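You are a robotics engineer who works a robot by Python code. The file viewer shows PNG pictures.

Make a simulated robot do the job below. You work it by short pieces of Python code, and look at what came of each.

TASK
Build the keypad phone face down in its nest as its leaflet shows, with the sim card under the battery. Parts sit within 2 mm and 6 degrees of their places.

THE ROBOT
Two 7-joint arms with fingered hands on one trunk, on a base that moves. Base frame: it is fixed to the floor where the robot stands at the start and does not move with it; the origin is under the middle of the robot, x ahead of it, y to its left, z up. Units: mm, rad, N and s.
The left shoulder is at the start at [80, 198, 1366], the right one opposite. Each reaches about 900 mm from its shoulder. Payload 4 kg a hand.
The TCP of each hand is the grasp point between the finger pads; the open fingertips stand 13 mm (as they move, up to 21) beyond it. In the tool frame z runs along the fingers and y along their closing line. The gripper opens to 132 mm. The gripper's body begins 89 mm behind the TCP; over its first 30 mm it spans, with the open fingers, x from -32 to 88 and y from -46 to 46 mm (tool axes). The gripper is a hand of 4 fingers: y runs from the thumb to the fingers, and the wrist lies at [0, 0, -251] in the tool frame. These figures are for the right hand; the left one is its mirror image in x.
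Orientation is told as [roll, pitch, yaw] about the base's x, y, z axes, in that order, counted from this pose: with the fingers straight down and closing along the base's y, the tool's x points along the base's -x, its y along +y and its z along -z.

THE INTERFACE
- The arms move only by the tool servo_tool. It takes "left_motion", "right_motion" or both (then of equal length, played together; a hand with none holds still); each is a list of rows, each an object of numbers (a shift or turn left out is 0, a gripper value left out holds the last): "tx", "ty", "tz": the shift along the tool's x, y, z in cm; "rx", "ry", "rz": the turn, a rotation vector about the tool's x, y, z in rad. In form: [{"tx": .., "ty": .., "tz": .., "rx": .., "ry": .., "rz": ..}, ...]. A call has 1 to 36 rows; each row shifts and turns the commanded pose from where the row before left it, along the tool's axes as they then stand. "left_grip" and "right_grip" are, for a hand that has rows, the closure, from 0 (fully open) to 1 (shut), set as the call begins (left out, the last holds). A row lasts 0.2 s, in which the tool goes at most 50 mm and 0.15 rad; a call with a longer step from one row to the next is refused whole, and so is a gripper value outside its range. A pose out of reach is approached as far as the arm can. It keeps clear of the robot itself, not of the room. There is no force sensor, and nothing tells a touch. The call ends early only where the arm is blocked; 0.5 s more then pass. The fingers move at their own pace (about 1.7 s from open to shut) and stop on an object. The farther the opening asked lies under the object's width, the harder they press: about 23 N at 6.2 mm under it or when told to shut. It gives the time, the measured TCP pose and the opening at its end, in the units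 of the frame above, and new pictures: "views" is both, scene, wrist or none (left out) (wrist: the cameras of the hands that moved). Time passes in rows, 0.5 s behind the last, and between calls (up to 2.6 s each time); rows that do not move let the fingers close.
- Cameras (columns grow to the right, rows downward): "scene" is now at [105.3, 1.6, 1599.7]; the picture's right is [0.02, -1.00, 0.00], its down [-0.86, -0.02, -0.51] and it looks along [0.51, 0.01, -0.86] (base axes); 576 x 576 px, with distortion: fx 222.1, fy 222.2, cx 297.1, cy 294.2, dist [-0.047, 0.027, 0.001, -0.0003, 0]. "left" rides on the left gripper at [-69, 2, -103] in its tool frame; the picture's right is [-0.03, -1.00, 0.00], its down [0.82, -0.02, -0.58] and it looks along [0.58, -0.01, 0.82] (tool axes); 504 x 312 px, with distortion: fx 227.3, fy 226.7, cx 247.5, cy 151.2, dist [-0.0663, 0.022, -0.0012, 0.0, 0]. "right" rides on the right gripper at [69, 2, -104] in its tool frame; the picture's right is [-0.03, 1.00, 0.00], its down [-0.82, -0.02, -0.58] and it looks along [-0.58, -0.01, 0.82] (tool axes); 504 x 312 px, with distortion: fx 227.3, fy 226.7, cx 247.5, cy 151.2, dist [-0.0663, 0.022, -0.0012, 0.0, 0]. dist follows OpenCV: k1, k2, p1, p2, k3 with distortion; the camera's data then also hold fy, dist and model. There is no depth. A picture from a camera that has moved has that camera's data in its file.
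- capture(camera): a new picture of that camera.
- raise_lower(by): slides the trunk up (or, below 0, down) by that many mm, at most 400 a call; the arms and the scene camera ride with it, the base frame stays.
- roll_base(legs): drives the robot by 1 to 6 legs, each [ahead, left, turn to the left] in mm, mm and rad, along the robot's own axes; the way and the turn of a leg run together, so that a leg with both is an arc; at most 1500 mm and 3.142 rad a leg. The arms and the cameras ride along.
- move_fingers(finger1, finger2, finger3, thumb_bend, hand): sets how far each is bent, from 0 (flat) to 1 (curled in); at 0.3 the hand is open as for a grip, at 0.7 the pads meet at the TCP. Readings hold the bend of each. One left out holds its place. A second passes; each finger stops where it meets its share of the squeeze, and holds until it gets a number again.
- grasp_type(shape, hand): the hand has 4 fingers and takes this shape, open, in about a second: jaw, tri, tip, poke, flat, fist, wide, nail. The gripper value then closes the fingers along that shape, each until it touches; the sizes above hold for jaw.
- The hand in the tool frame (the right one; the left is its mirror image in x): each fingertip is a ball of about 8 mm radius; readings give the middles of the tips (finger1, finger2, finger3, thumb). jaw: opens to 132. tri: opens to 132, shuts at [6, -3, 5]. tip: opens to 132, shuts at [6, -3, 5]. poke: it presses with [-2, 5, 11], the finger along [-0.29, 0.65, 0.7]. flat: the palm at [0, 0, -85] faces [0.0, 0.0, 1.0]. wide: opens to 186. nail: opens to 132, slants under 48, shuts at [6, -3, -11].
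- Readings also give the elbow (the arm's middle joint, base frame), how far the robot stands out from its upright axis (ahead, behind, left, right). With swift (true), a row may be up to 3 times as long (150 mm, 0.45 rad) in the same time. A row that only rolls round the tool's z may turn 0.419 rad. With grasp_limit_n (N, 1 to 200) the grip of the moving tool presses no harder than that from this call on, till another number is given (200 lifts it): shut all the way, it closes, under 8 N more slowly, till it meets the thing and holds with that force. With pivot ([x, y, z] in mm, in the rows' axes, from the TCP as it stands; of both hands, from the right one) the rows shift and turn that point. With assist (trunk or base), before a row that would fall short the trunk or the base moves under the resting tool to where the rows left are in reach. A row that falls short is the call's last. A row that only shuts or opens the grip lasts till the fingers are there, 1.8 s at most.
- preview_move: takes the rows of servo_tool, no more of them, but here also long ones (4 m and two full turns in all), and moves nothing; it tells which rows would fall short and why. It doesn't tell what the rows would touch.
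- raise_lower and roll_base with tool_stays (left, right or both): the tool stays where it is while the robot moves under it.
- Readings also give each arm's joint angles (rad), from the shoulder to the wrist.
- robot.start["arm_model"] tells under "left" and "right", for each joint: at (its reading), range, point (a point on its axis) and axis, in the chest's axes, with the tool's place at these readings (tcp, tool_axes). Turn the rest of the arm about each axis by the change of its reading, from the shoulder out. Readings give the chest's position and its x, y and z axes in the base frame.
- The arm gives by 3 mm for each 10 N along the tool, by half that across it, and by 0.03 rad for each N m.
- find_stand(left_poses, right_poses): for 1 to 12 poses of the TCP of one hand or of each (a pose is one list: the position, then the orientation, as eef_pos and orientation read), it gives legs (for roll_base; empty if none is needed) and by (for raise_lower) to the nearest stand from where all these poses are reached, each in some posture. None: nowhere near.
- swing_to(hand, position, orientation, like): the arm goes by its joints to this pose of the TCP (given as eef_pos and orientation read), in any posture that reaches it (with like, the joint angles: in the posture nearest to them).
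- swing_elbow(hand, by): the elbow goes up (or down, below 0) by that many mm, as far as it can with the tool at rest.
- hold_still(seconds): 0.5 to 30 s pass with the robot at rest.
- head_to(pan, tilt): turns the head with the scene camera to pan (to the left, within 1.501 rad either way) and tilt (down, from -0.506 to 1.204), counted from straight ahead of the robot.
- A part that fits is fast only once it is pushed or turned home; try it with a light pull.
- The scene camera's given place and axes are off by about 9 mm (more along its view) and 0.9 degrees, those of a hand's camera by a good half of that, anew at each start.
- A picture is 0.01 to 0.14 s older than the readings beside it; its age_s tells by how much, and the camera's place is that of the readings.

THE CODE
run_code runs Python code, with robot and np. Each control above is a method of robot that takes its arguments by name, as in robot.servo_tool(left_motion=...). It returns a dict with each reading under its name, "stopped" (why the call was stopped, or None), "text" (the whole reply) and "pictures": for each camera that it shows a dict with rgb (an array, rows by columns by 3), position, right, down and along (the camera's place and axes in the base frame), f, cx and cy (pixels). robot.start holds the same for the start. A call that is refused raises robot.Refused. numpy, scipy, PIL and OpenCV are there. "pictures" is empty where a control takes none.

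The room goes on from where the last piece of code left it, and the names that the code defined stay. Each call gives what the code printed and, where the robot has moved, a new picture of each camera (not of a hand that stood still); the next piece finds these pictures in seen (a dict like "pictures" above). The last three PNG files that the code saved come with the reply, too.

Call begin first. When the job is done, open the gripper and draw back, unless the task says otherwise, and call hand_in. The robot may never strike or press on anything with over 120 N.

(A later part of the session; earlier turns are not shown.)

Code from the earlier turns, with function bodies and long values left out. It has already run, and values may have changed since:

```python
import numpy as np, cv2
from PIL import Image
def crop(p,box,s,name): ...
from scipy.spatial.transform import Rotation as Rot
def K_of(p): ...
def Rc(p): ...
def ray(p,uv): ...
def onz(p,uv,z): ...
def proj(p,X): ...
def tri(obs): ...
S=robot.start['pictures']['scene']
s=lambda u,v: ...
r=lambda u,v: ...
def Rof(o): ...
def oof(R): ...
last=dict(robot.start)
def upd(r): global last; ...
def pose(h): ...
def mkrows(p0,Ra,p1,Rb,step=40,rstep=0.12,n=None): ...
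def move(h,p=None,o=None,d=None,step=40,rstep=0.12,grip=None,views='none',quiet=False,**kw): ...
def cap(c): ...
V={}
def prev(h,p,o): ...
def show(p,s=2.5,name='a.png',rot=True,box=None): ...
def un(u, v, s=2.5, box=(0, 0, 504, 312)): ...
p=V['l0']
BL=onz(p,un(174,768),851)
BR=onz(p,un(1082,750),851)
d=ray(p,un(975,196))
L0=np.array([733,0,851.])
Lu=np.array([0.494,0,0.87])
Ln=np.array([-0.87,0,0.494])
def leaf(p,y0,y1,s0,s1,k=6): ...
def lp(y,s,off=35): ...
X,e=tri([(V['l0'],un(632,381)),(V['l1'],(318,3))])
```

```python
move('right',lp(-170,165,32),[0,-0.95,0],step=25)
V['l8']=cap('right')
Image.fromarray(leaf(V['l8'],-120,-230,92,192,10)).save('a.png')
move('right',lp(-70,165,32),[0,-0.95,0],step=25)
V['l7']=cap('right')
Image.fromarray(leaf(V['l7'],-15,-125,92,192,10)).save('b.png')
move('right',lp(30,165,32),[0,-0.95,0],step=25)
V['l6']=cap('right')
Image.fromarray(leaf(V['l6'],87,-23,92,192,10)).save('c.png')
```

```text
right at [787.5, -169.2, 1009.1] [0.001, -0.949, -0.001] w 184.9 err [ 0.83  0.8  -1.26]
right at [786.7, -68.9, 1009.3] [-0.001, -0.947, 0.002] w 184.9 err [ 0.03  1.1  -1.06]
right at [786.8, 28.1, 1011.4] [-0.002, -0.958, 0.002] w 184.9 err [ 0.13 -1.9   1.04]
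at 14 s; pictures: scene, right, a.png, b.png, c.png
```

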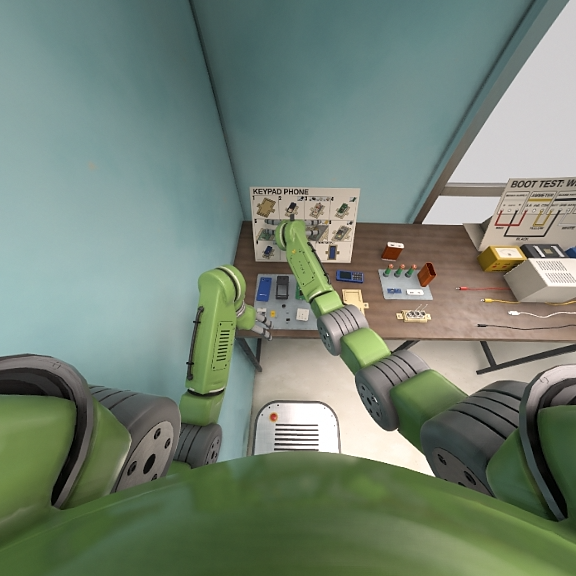

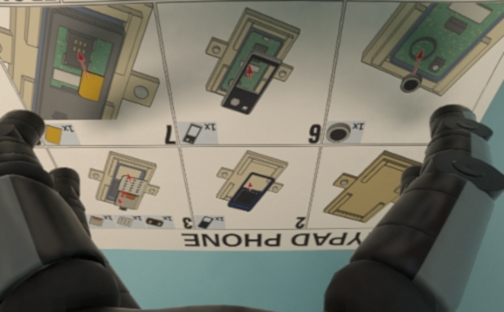

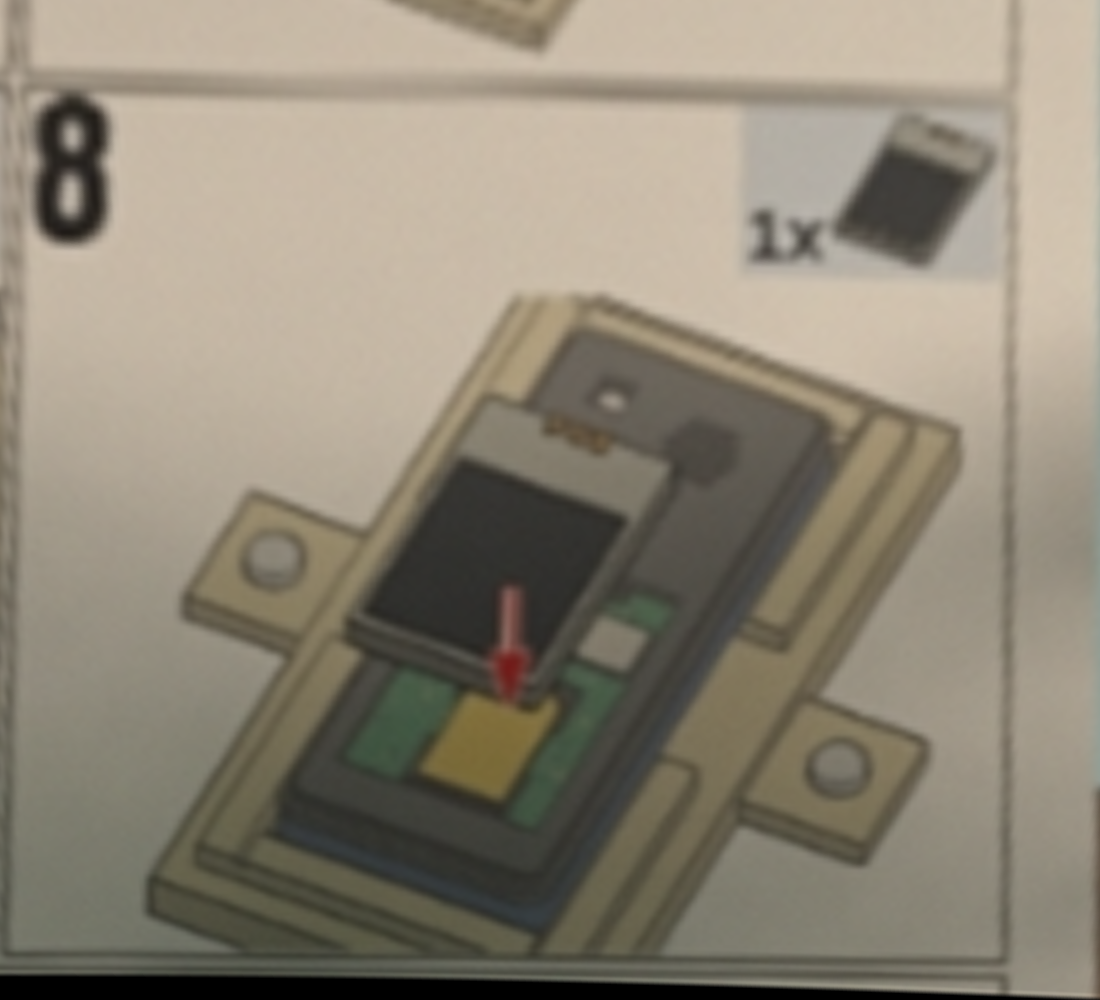

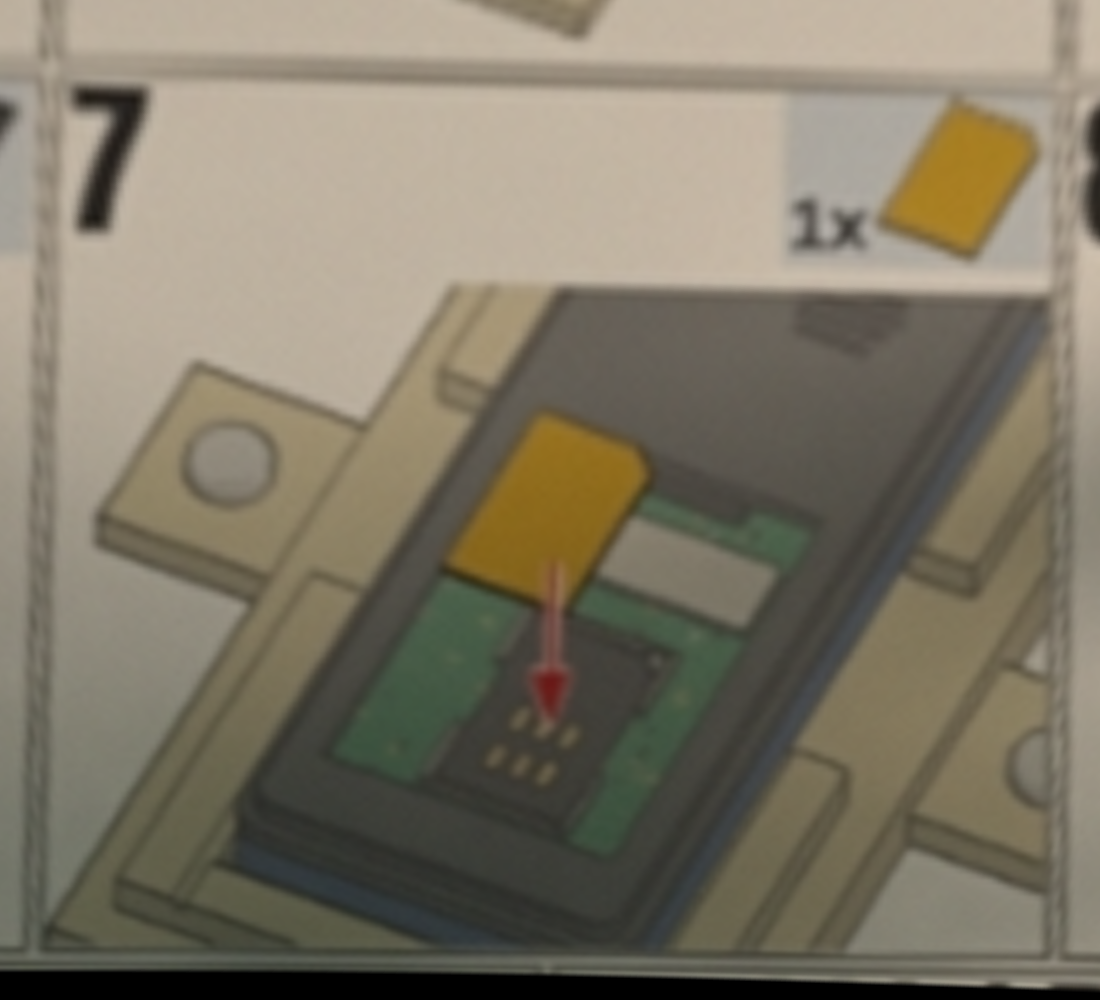

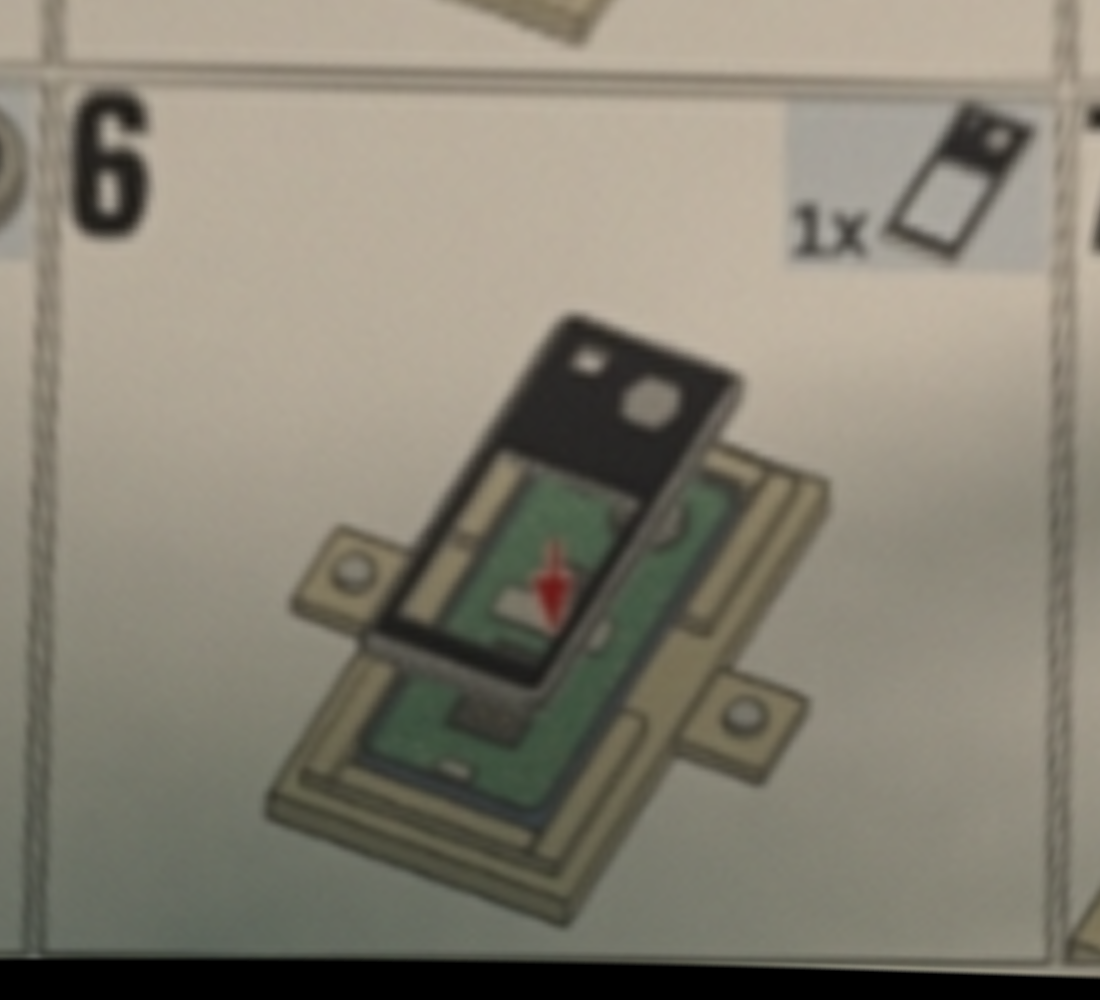

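```python
move('right',lp(85,168,32),[0,-0.95,0],step=25)
V['l5']=cap('right')
Image.fromarray(leaf(V['l5'],190,80,92,192,10)).save('a.png')
move('right',lp(40,255,28),[0,-0.95,0],step=25)
V['l2']=cap('right')
Image.fromarray(leaf(V['l2'],87,-23,180,280,10)).save('b.png')
move('right',lp(70,100,40),[0,-0.8,0],step=25)
V['l9']=cap('right')
Image.fromarray(leaf(V['l9'],195,-85,0,100,5)).save('c.png')
```

```text
right at [788.5, 85.6, 1011.5] [-0.005, -0.945, 0.004] w 184.9 err [ 0.35  0.6  -1.47]
right at [832.9, 40.6, 1087.5] [0.014, -0.952, -0.011] w 184.9 err [-1.71  0.6   0.82]
right at [747.0, 69.1, 959.3] [-0.003, -0.804, 0.004] w 184.9 err [-0.6  -0.9   1.54]
at 19 s; pictures: scene, right, a.png, b.png, c.png
```

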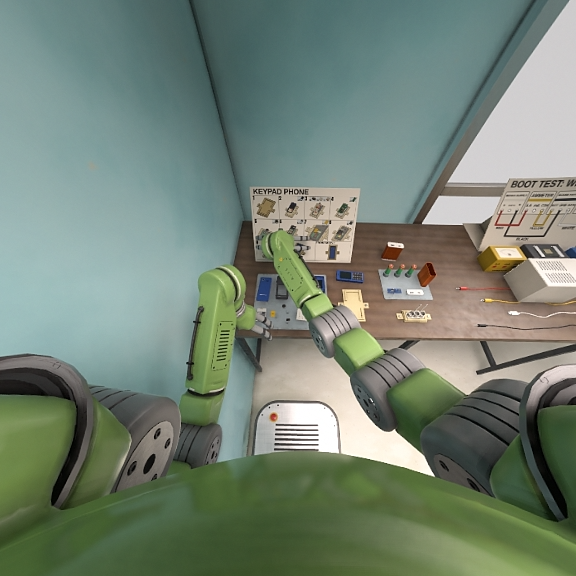

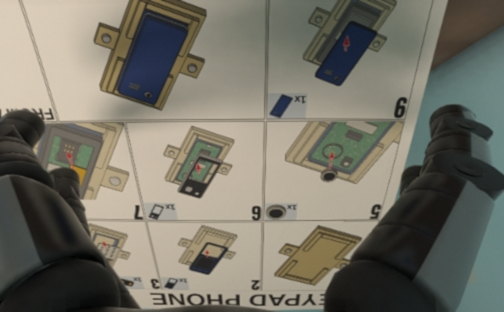

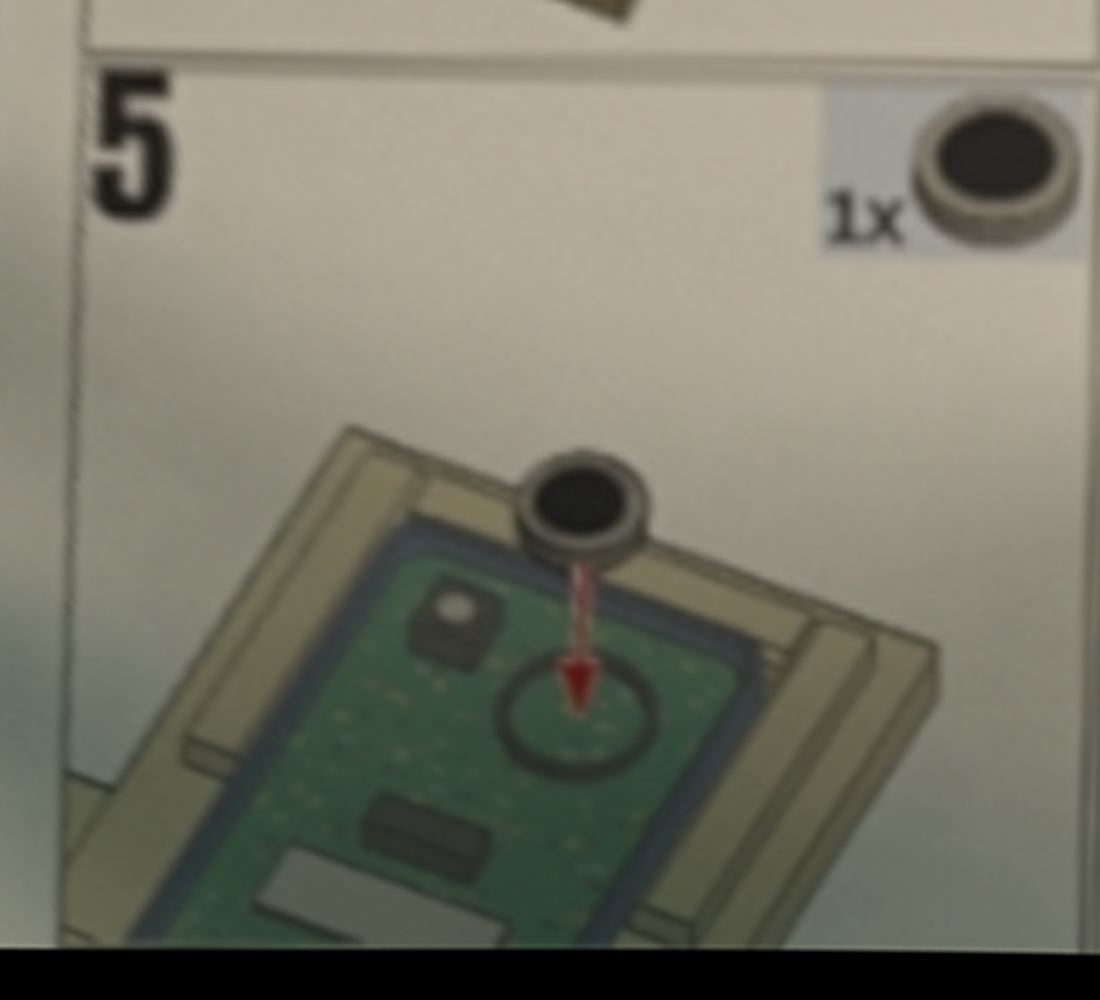

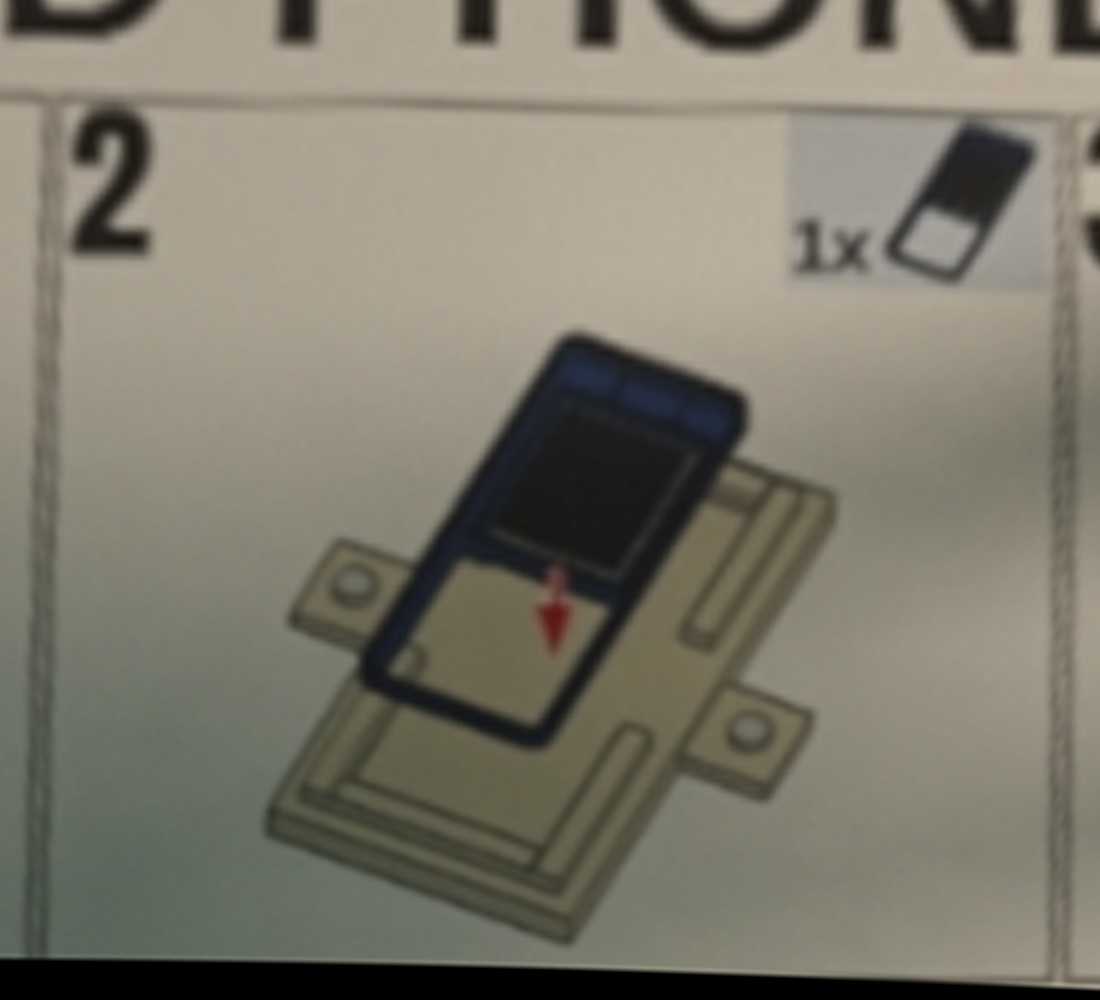

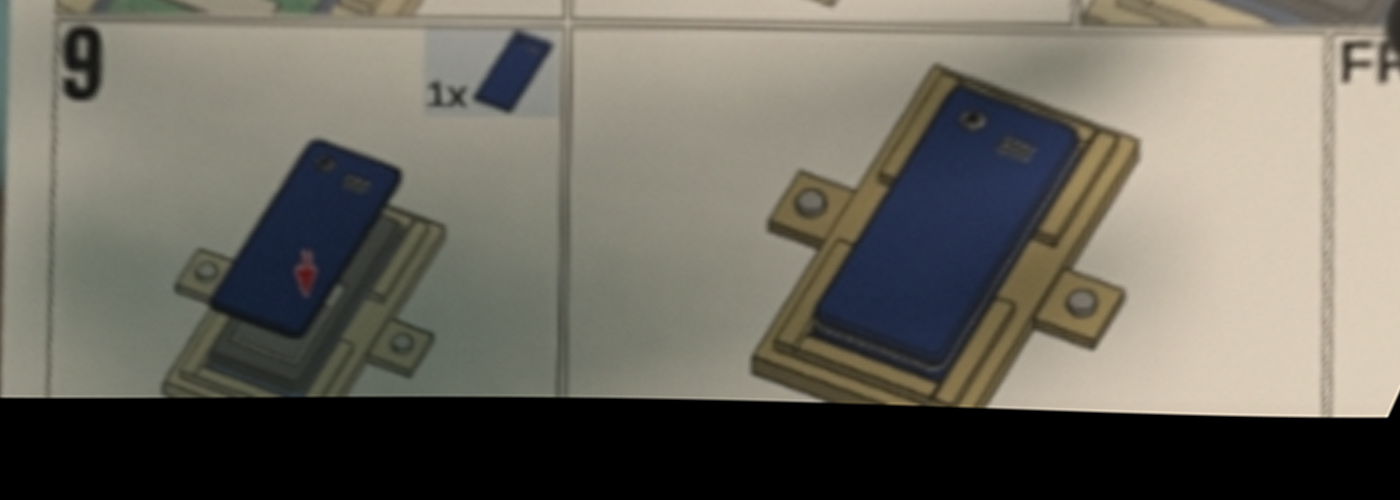

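```python
move('right',[620,-40,1000],[0,-0.3,0],step=35)
move('right',[560,-40,960],[0,0,0],step=35)
print(onz(S,(243,222),851),onz(S,(233,337),851),onz(S,(254,396),0))
prev('left',[230,200,1010],[0,0,0])
prev('left',[260,200,1100],[0,0,0])
V['s0']=cap('right');show(V['s0'])
```

```text
right at [618.6, -38.8, 999.0] [0.005, -0.297, -0.005] w 184.9 err [-1.4  1.2 -1. ]
right at [561.3, -41.3, 959.6] [-0.007, 0.004, 0.0] w 184.9 err [ 1.3 -1.3 -0.4]
[952.57 282.95 851.  ] [367.82 233.07 851.  ] [261.43 290.38   0.  ]
left hand would fall short: row 2, 3 (row 2: joint 2, 6 at its end (1 is at the shoulder); short by 8.0 mm and 0.0 rad; the last pose is in reach with the trunk moved by 50.0 mm; with assist the robot looks for a place from which the rows are in reach)
left fingertips at the last pose, as now bent (base frame): [[247.0, 274.0, 1005.0], [211.0, 274.0, 1005.0], [211.0, 126.0, 1005.0], [247.0, 126.0, 1005.0]]
left hand would fall short: row 2, 3 (row 2: joint 2, 3, 6 at its end (1 is at the shoulder); short by 48.0 mm and 0.0 rad; no clear posture reaches the last pose from here; it does with the base -300.0 mm ahead and 0.0 to the left; with assist the robot looks for a place from which the rows are in reach)
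left fingertips at the last pose, as now bent (base frame): [[277.0, 274.0, 1095.0], [241.0, 274.0, 1095.0], [241.0, 126.0, 1095.0], [277.0, 126.0, 1095.0]]
at 22 s; pictures: scene, right, a.png
```

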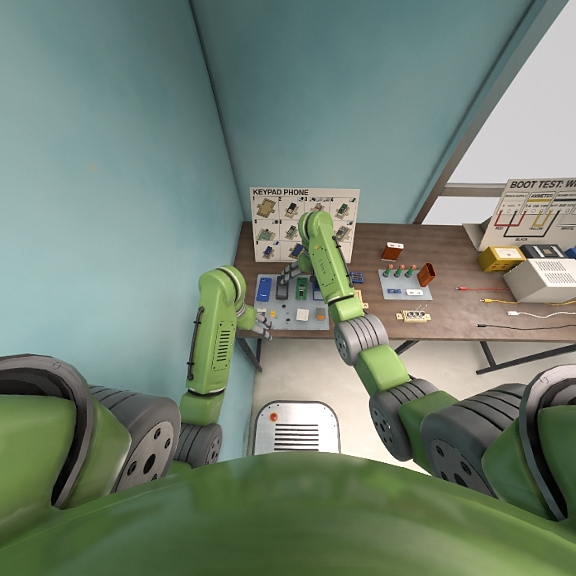

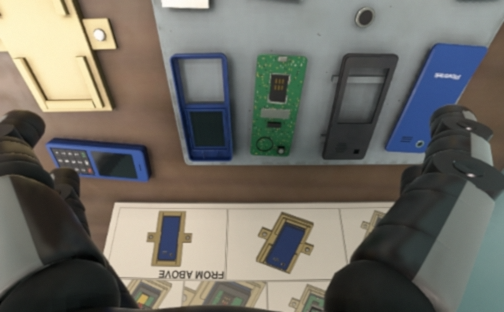

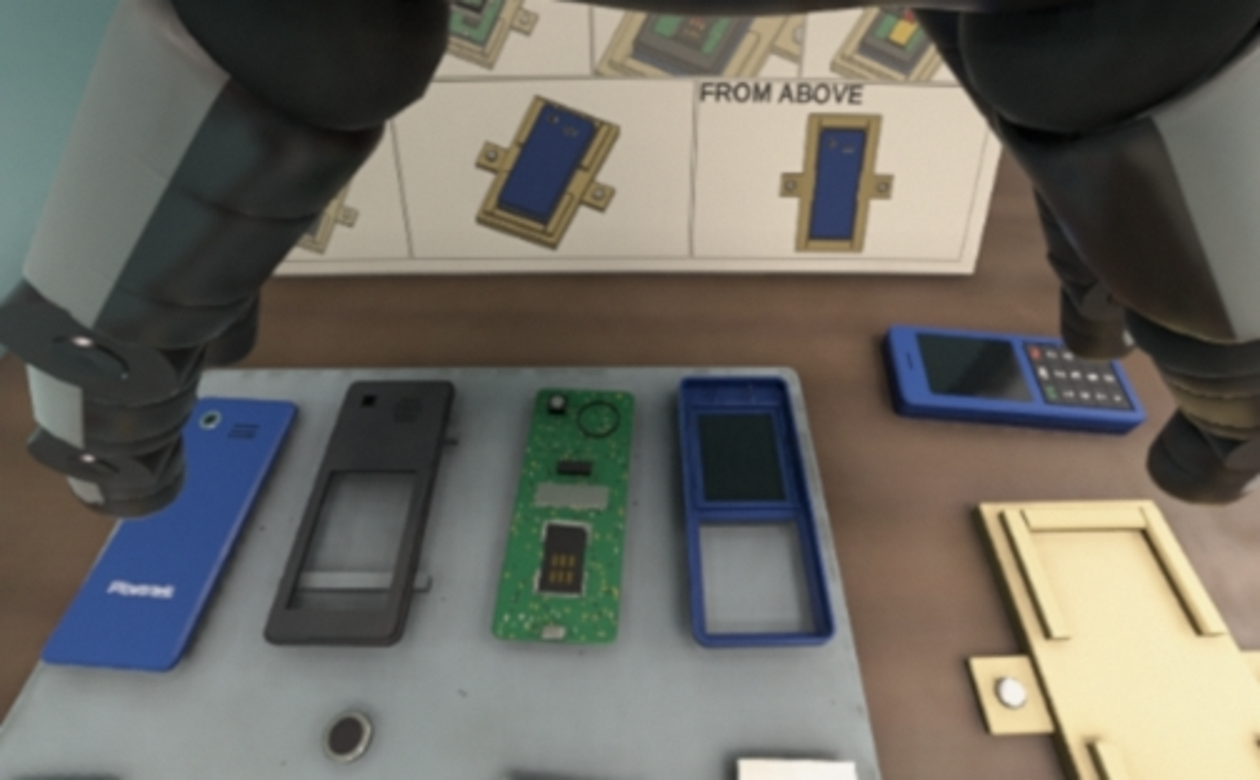

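```python
prev('left',[230,160,950],[0,0,0])
prev('left',[200,165,900],[0,0,0])
```

```text
every row is in reach
left fingertips at the last pose, as now bent (base frame): [[247.0, 234.0, 945.0], [211.0, 234.0, 945.0], [211.0, 86.0, 945.0], [247.0, 86.0, 945.0]]
every row is in reach
left fingertips at the last pose, as now bent (base frame): [[217.0, 238.0, 895.0], [181.0, 238.0, 895.0], [181.0, 90.0, 895.0], [217.0, 90.0, 895.0]]
at 22 s; pictures: scene
```

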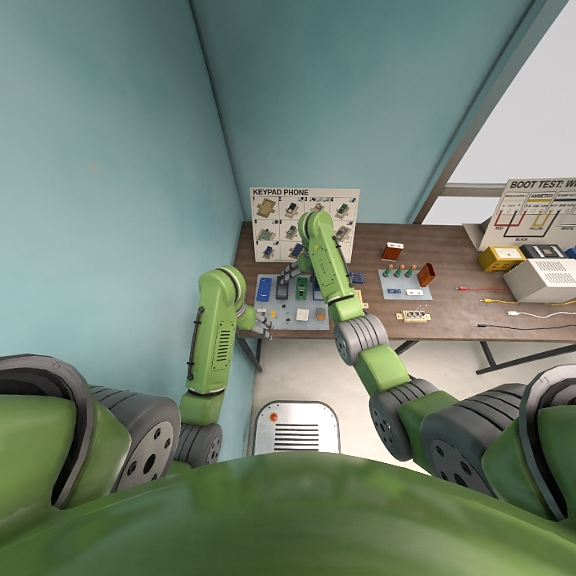

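```python
move('left',[225,160,940],[0,0,0],step=30)
print(last['left_elbow'],last['stands out'])
def snap(name,h='right'):
    r=robot.capture(camera=h);p=dict(r['pictures'][h])
    p['tp'],p['tR']=pose(h);p['tips']=last[h+'_fingertips'];p['hand']=h
    V[name]=p;return p
r=robot.capture(camera='right');print(r.keys(),r['text'])
move('right',[490,-40,910],[0,0,0],step=30)
snap('n1');show(V['n1'],name='a.png')
move('right',[490,80,910],[0,0,0],step=30)
snap('n2');show(V['n2'],name='b.png')
p=V['n2'];print(p['tR'].T@(p['position']-p['tp']),np.round(p['tR'].T@Rc(p),4).tolist())
p=V['n1'];print(p['tR'].T@(p['position']-p['tp']),np.round(p['tR'].T@Rc(p),4).tolist())
```

```text
left at [224.5, 159.1, 940.5] [0.001, -0.002, 0.0] w 131.9 err [-0.5 -0.9  0.5]
[-65.5, 236.2, 1116.4] [621.0, 275.0, 301.0, 284.0]
dict_keys(['stopped', 'text', 'taken', 'pictures']) taken
right at [491.5, -38.8, 910.7] [-0.006, -0.002, -0.001] w 184.9 err [1.5 1.2 0.7]
right at [489.1, 80.9, 910.0] [-0.003, 0.005, 0.0] w 184.9 err [-0.9  0.9  0. ]
[  69.21   -0.21 -102.76] [[-0.0262, -0.815, -0.5789], [0.9997, -0.021, -0.0157], [0.0006, -0.579, 0.8153]]
[  71.49   -0.09 -103.44] [[-0.0229, -0.8173, -0.5757], [0.9997, -0.0198, -0.0116], [-0.002, -0.5758, 0.8175]]
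at 26 s; pictures: scene, right, left, a.png, b.png
```

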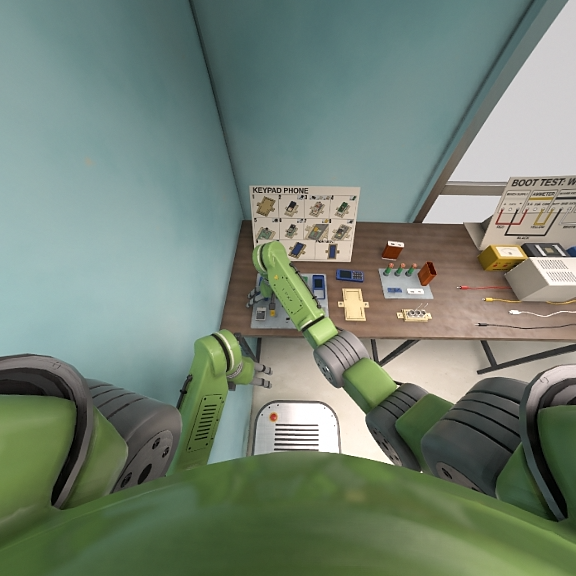

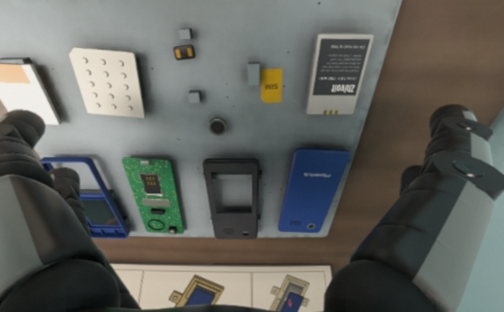

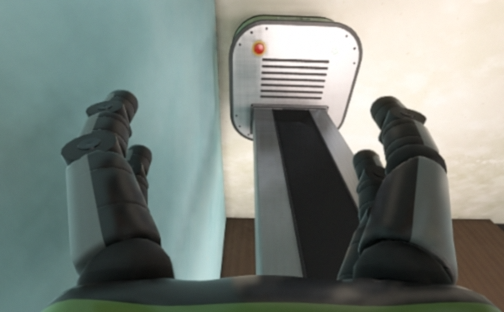

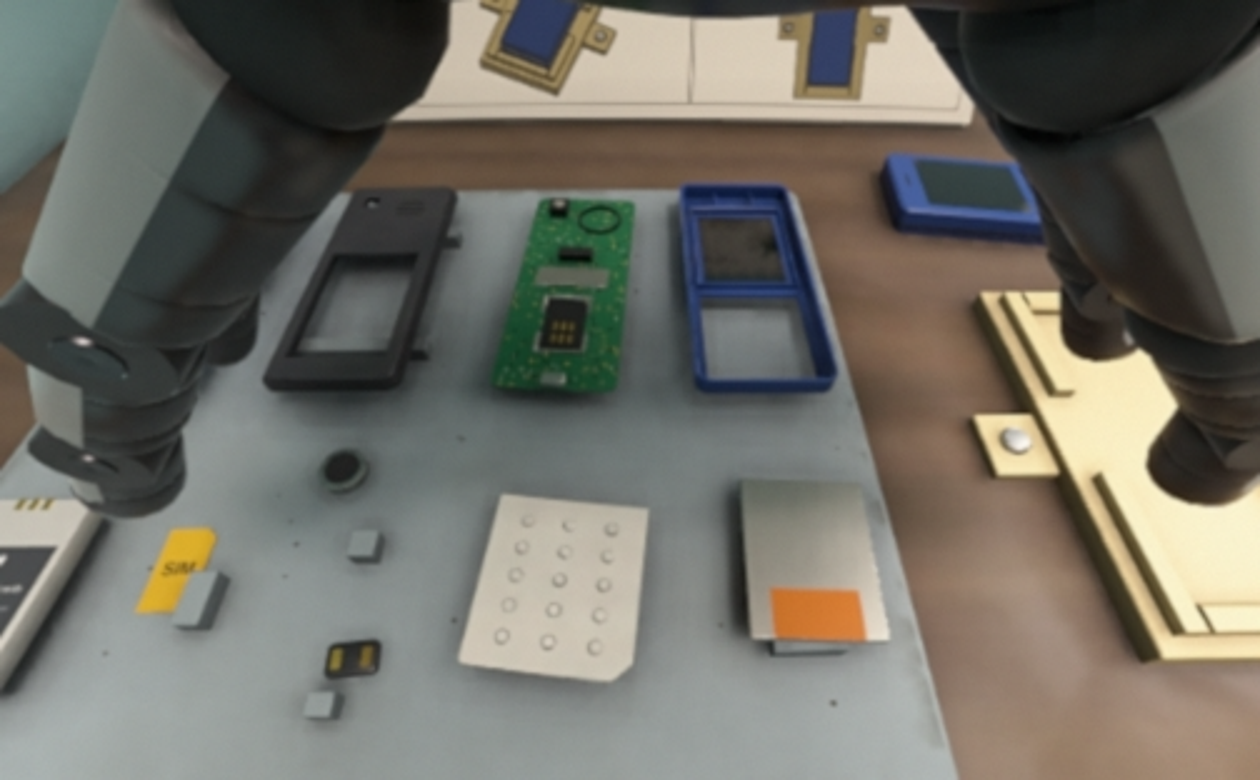

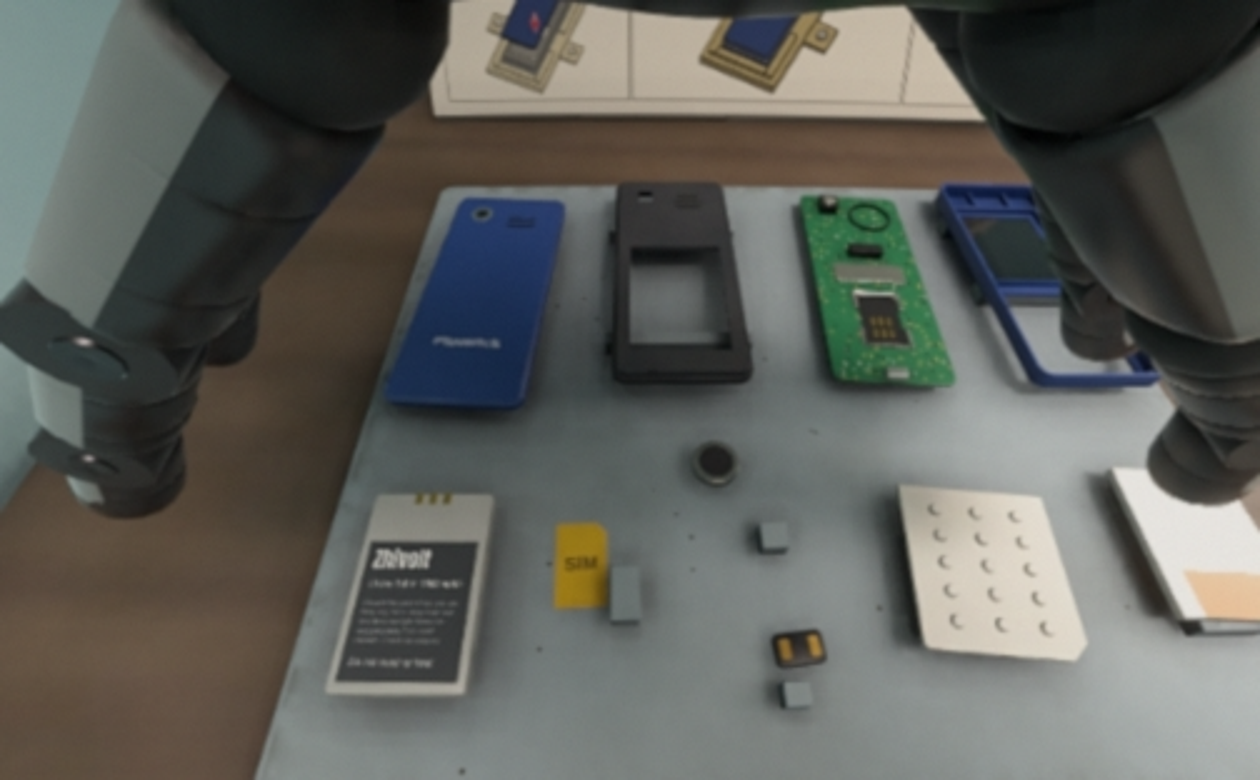

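```python
for i in range(4):
    r=upd(robot.hold_still(seconds=0.5));p=cap('right');tp,tR=pose('right')
    print(r['clock'],r['right_eef_pos'],r['right_orientation'],r['right_joint angles'],r['chest position'],p['position'],tR.T@(p['position']-tp))
for i in range(4):
    r=upd(robot.servo_tool(right_motion=[{}],views='wrist'));p=r['pictures']['right'];tp,tR=pose('right')
    print(r['clock'],r['right_eef_pos'],r['right_orientation'],r['right_joint angles'],r['chest position'],p['position'],tR.T@(p['position']-tp))
```

```text
26.4 [489.5, 80.5, 910.4] [0.0, 0.001, 0.0] [-0.595, 0.192, 0.73, 0.89, 2.311, 2.285, 1.335] [1.1, 1.0, 1360.8] [ 420.    80.3 1014.9] [  69.6    -0.2  -104.43]
26.9 [489.5, 80.5, 910.3] [0.0, 0.001, 0.0] [-0.595, 0.192, 0.731, 0.892, 2.311, 2.285, 1.335] [1.1, 1.0, 1360.8] [ 419.9   80.3 1014.8] [  69.7    -0.2  -104.43]
27.4 [489.5, 80.5, 910.3] [0.0, 0.001, 0.0] [-0.595, 0.192, 0.731, 0.892, 2.311, 2.285, 1.335] [1.1, 1.0, 1360.8] [ 419.9   80.3 1014.8] [  69.7    -0.2  -104.43]
27.9 [489.5, 80.5, 910.3] [0.0, 0.001, 0.0] [-0.595, 0.192, 0.731, 0.892, 2.311, 2.285, 1.335] [1.1, 1.0, 1360.8] [ 419.9   80.3 1014.8] [  69.7    -0.2  -104.43]
28.2 [489.5, 80.5, 910.3] [0.0, 0.001, 0.0] [-0.595, 0.192, 0.731, 0.892, 2.311, 2.285, 1.335] [1.1, 1.0, 1360.8] [ 419.9   80.3 1014.8] [  69.7    -0.2  -104.43]
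28.5 [489.5, 80.5, 910.3] [0.0, 0.001, 0.0] [-0.595, 0.192, 0.731, 0.892, 2.311, 2.285, 1.335] [1.1, 1.0, 1360.8] [ 419.9   80.3 1014.9] [  69.7    -0.2  -104.53]
28.8 [489.5, 80.4, 910.3] [0.0, 0.001, 0.0] [-0.595, 0.192, 0.731, 0.892, 2.311, 2.285, 1.335] [1.1, 1.0, 1360.8] [ 419.9   80.3 1014.8] [  69.7    -0.1  -104.43]
29.1 [489.5, 80.5, 910.3] [0.0, 0.001, 0.0] [-0.595, 0.192, 0.731, 0.892, 2.311, 2.285, 1.335] [1.1, 1.0, 1360.8] [ 419.9   80.3 1014.9] [  69.7    -0.2  -104.53]
at 29 s; pictures: scene
```

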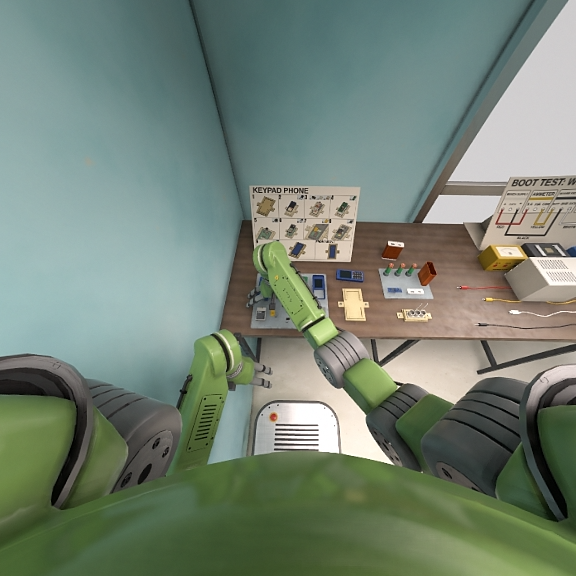

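```python
T=[]
rng=np.random.default_rng(0)
for i in range(8):
    d=rng.normal(size=3);d*=2/np.linalg.norm(d);d[2]=-abs(d[2]);d[1]=-abs(d[1]) if i%2 else d[1]*.5
    robot.servo_tool(right_motion=[dict(tx=d[0],ty=d[1],tz=d[2])],views='none')
    r=robot.servo_tool(right_motion=[dict(tx=-d[0],ty=-d[1],tz=-d[2])],views='none')
    r=upd(robot.hold_still(seconds=0.5));p=cap('right');tp,tR=pose('right');T.append((p,tp,tR))
    g=lambda p:cv2.cvtColor(p['rgb'],cv2.COLOR_RGB2GRAY).astype(np.float32)[10:140,130:390]
    W=np.eye(2,3,dtype=np.float32);_,W=cv2.findTransformECC(g(T[0][0]),g(p),W,cv2.MOTION_TRANSLATION)
    print(r['right_eef_pos'],r['right_orientation'],p['position'],np.round(p['along'],4).tolist(),tR.T@(p['position']-tp),W[:,2],r['chest position'])
```

```text
[489.0, 79.5, 911.2] [0.0, 0.001, 0.0] [ 420.4   80.5 1014.9] [0.576, -0.0141, -0.8173] [  68.7     1.   -103.63] [ 0. -0.] [1.0, 1.0, 1360.7]
[488.2, 79.6, 910.9] [0.0, 0.001, 0.0] [ 420.    79.7 1014.9] [0.5764, -0.0145, -0.817] [  68.3     0.1  -103.93] [0.15 0.13] [0.7, 1.0, 1360.8]
[489.1, 78.5, 910.4] [0.0, 0.001, 0.0] [ 420.4   79.4 1014.4] [0.5761, -0.0145, -0.8172] [  68.8     0.9  -103.93] [ 0.49 -0.1 ] [1.2, 1.0, 1360.8]
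[488.2, 78.6, 912.3] [0.0, 0.001, 0.0] [ 417.6   80.9 1016.2] [0.575, -0.0139, -0.8181] [  70.7     2.3  -103.83] [0.26 1.13] [1.2, 1.0, 1360.8]
[489.2, 80.0, 911.2] [0.0, 0.001, 0.0] [ 419.6   79.8 1015.3] [0.5763, -0.0144, -0.8171] [  69.7    -0.2  -104.03] [0.69 0.57] [0.1, 0.1, 1364.7]
[489.4, 78.8, 910.7] [0.0, 0.001, 0.0] [ 419.1   80.3 1014.3] [0.576, -0.0134, -0.8173] [  70.4     1.5  -103.53] [0.07 0.65] [2.2, 0.5, 1365.1]
[487.8, 80.2, 910.4] [0.0, 0.001, 0.0] [ 419.2   81.3 1014.1] [0.5755, -0.0154, -0.8177] [  68.7     1.1  -103.63] [-0.51  1.17] [2.2, 0.5, 1365.2]
[489.0, 79.1, 910.3] [0.0, 0.001, 0.0] [ 419.2   81.1 1013.8] [0.5756, -0.0155, -0.8176] [  69.9     2.   -103.43] [-0.22  1.37] [1.4, 0.5, 1364.5]
at 45 s; pictures: scene
```

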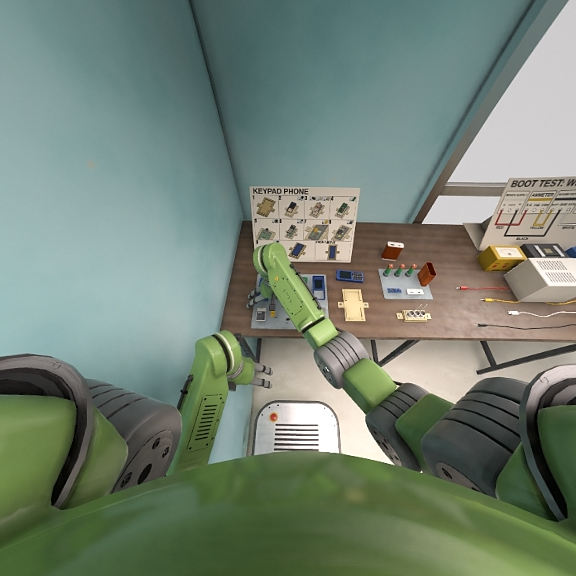

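```python
cmd={'right':[np.mean([t[1] for t in T],0),Rof([0,0.001,0])],'left':[np.array([224.5,159.1,940.5]),Rof([0,0,0])]}
LOG=[]
def go(p=None,o=None,d=None,h='right',step=30,rstep=0.12,grip=None,settle=0.5,quiet=False,pad=0,**kw):
    p0,Ra=cmd[h]
    p1=p0.copy() if p is None else np.array(p,float)
    if d is not None: p1=p1+np.array(d,float)
    Rb=Ra if o is None else (np.array(o) if np.ndim(o)==2 else Rof(o))
    rows=mkrows(p0,Ra,p1,Rb,step,rstep)+[{}]*pad
    for i in range(0,len(rows),36):
        a={h+'_motion':rows[i:i+36],'views':'none'}
        if grip is not None: a[h+'_grip']=float(grip)
        r=upd(robot.servo_tool(**a,**kw))
        if r.get('stopped'):
            print(r['text']);r=upd(robot.hold_still(seconds=0.5));cmd[h]=list(pose(h));raise RuntimeError('stopped')
    cmd[h]=[p1,Rb]
    if settle: r=upd(robot.hold_still(seconds=settle))
    tp,tR=pose(h);e=tp-p1;er=Rot.from_matrix(tR@Rb.T).as_rotvec()*1000
    LOG.append((h,p1,Rb,tp,tR))
    if not quiet: print(h[0],'cmd',p1,'err',e,'mrad',np.round(er),'w',r[h+'_width'])
    if np.linalg.norm(e)>12: print(r['text']);raise RuntimeError('far off')
    return r
def snap(name,h='right'):
    r=robot.capture(camera=h);p=dict(r['pictures'][h])
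    p['tp'],p['tR']=pose(h);p['cp'],p['cR']=cmd[h][0].copy(),cmd[h][1].copy();p['tips']=np.array(last[h+'_fingertips']);p['hand']=h;p['shape']=last[h+'_shape'];p['name']=name
    V[name]=p;return p
views=[([490,80,910],[0,0,0]),([520,120,900],[0,0.1,0]),([520,50,900],[0,0.1,0]),([520,-30,900],[0,0.1,0]),([520,-100,900],[0,0.1,0]),([500,-195,910],[0,0.1,0]),([560,-195,905],[0,0.1,0]),([590,-100,905],[0,0.1,0]),([590,-10,905],[0,0.1,0]),([590,80,905],[0,0.1,0])]
for i,(p,o) in enumerate(views):
    go(p,o);snap('c%d'%i)
show(V['c5'],name='a.png');show(V['c6'],name='b.png');show(V['c1'],name='c.png')
```

```text
r cmd [490.  80. 910.] err [-0.8 -0.9 -1.6] mrad [0. 1. 0.] w 184.9
r cmd [520. 120. 900.] err [-1.7 -0.6 -0.6] mrad [3. 2. 2.] w 184.9
r cmd [520.  50. 900.] err [-0.2 -1.1  0.2] mrad [3. 2. 2.] w 184.9
r cmd [520. -30. 900.] err [-0.1 -0.5 -0.2] mrad [3. 1. 2.] w 184.9
r cmd [ 520. -100.  900.] err [ 1.4 -0.2 -1.9] mrad [4. 3. 1.] w 184.9
r cmd [ 500. -195.  910.] err [ 1.8  0.2 -1.5] mrad [6. 2. 1.] w 184.9
r cmd [ 560. -195.  905.] err [ 1.  -0.2 -1.4] mrad [3. 0. 1.] w 184.9
r cmd [ 590. -100.  905.] err [ 2.1 -0.4 -1.3] mrad [3. 0. 1.] w 184.9
r cmd [590. -10. 905.] err [ 0.1 -0.4 -0.8] mrad [3. 0. 1.] w 185.2
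r cmd [590.  80. 905.] err [1.1 1.3 0.1] mrad [3. 1. 2.] w 185.2
at 61 s; pictures: scene, right, a.png, b.png, c.png
```

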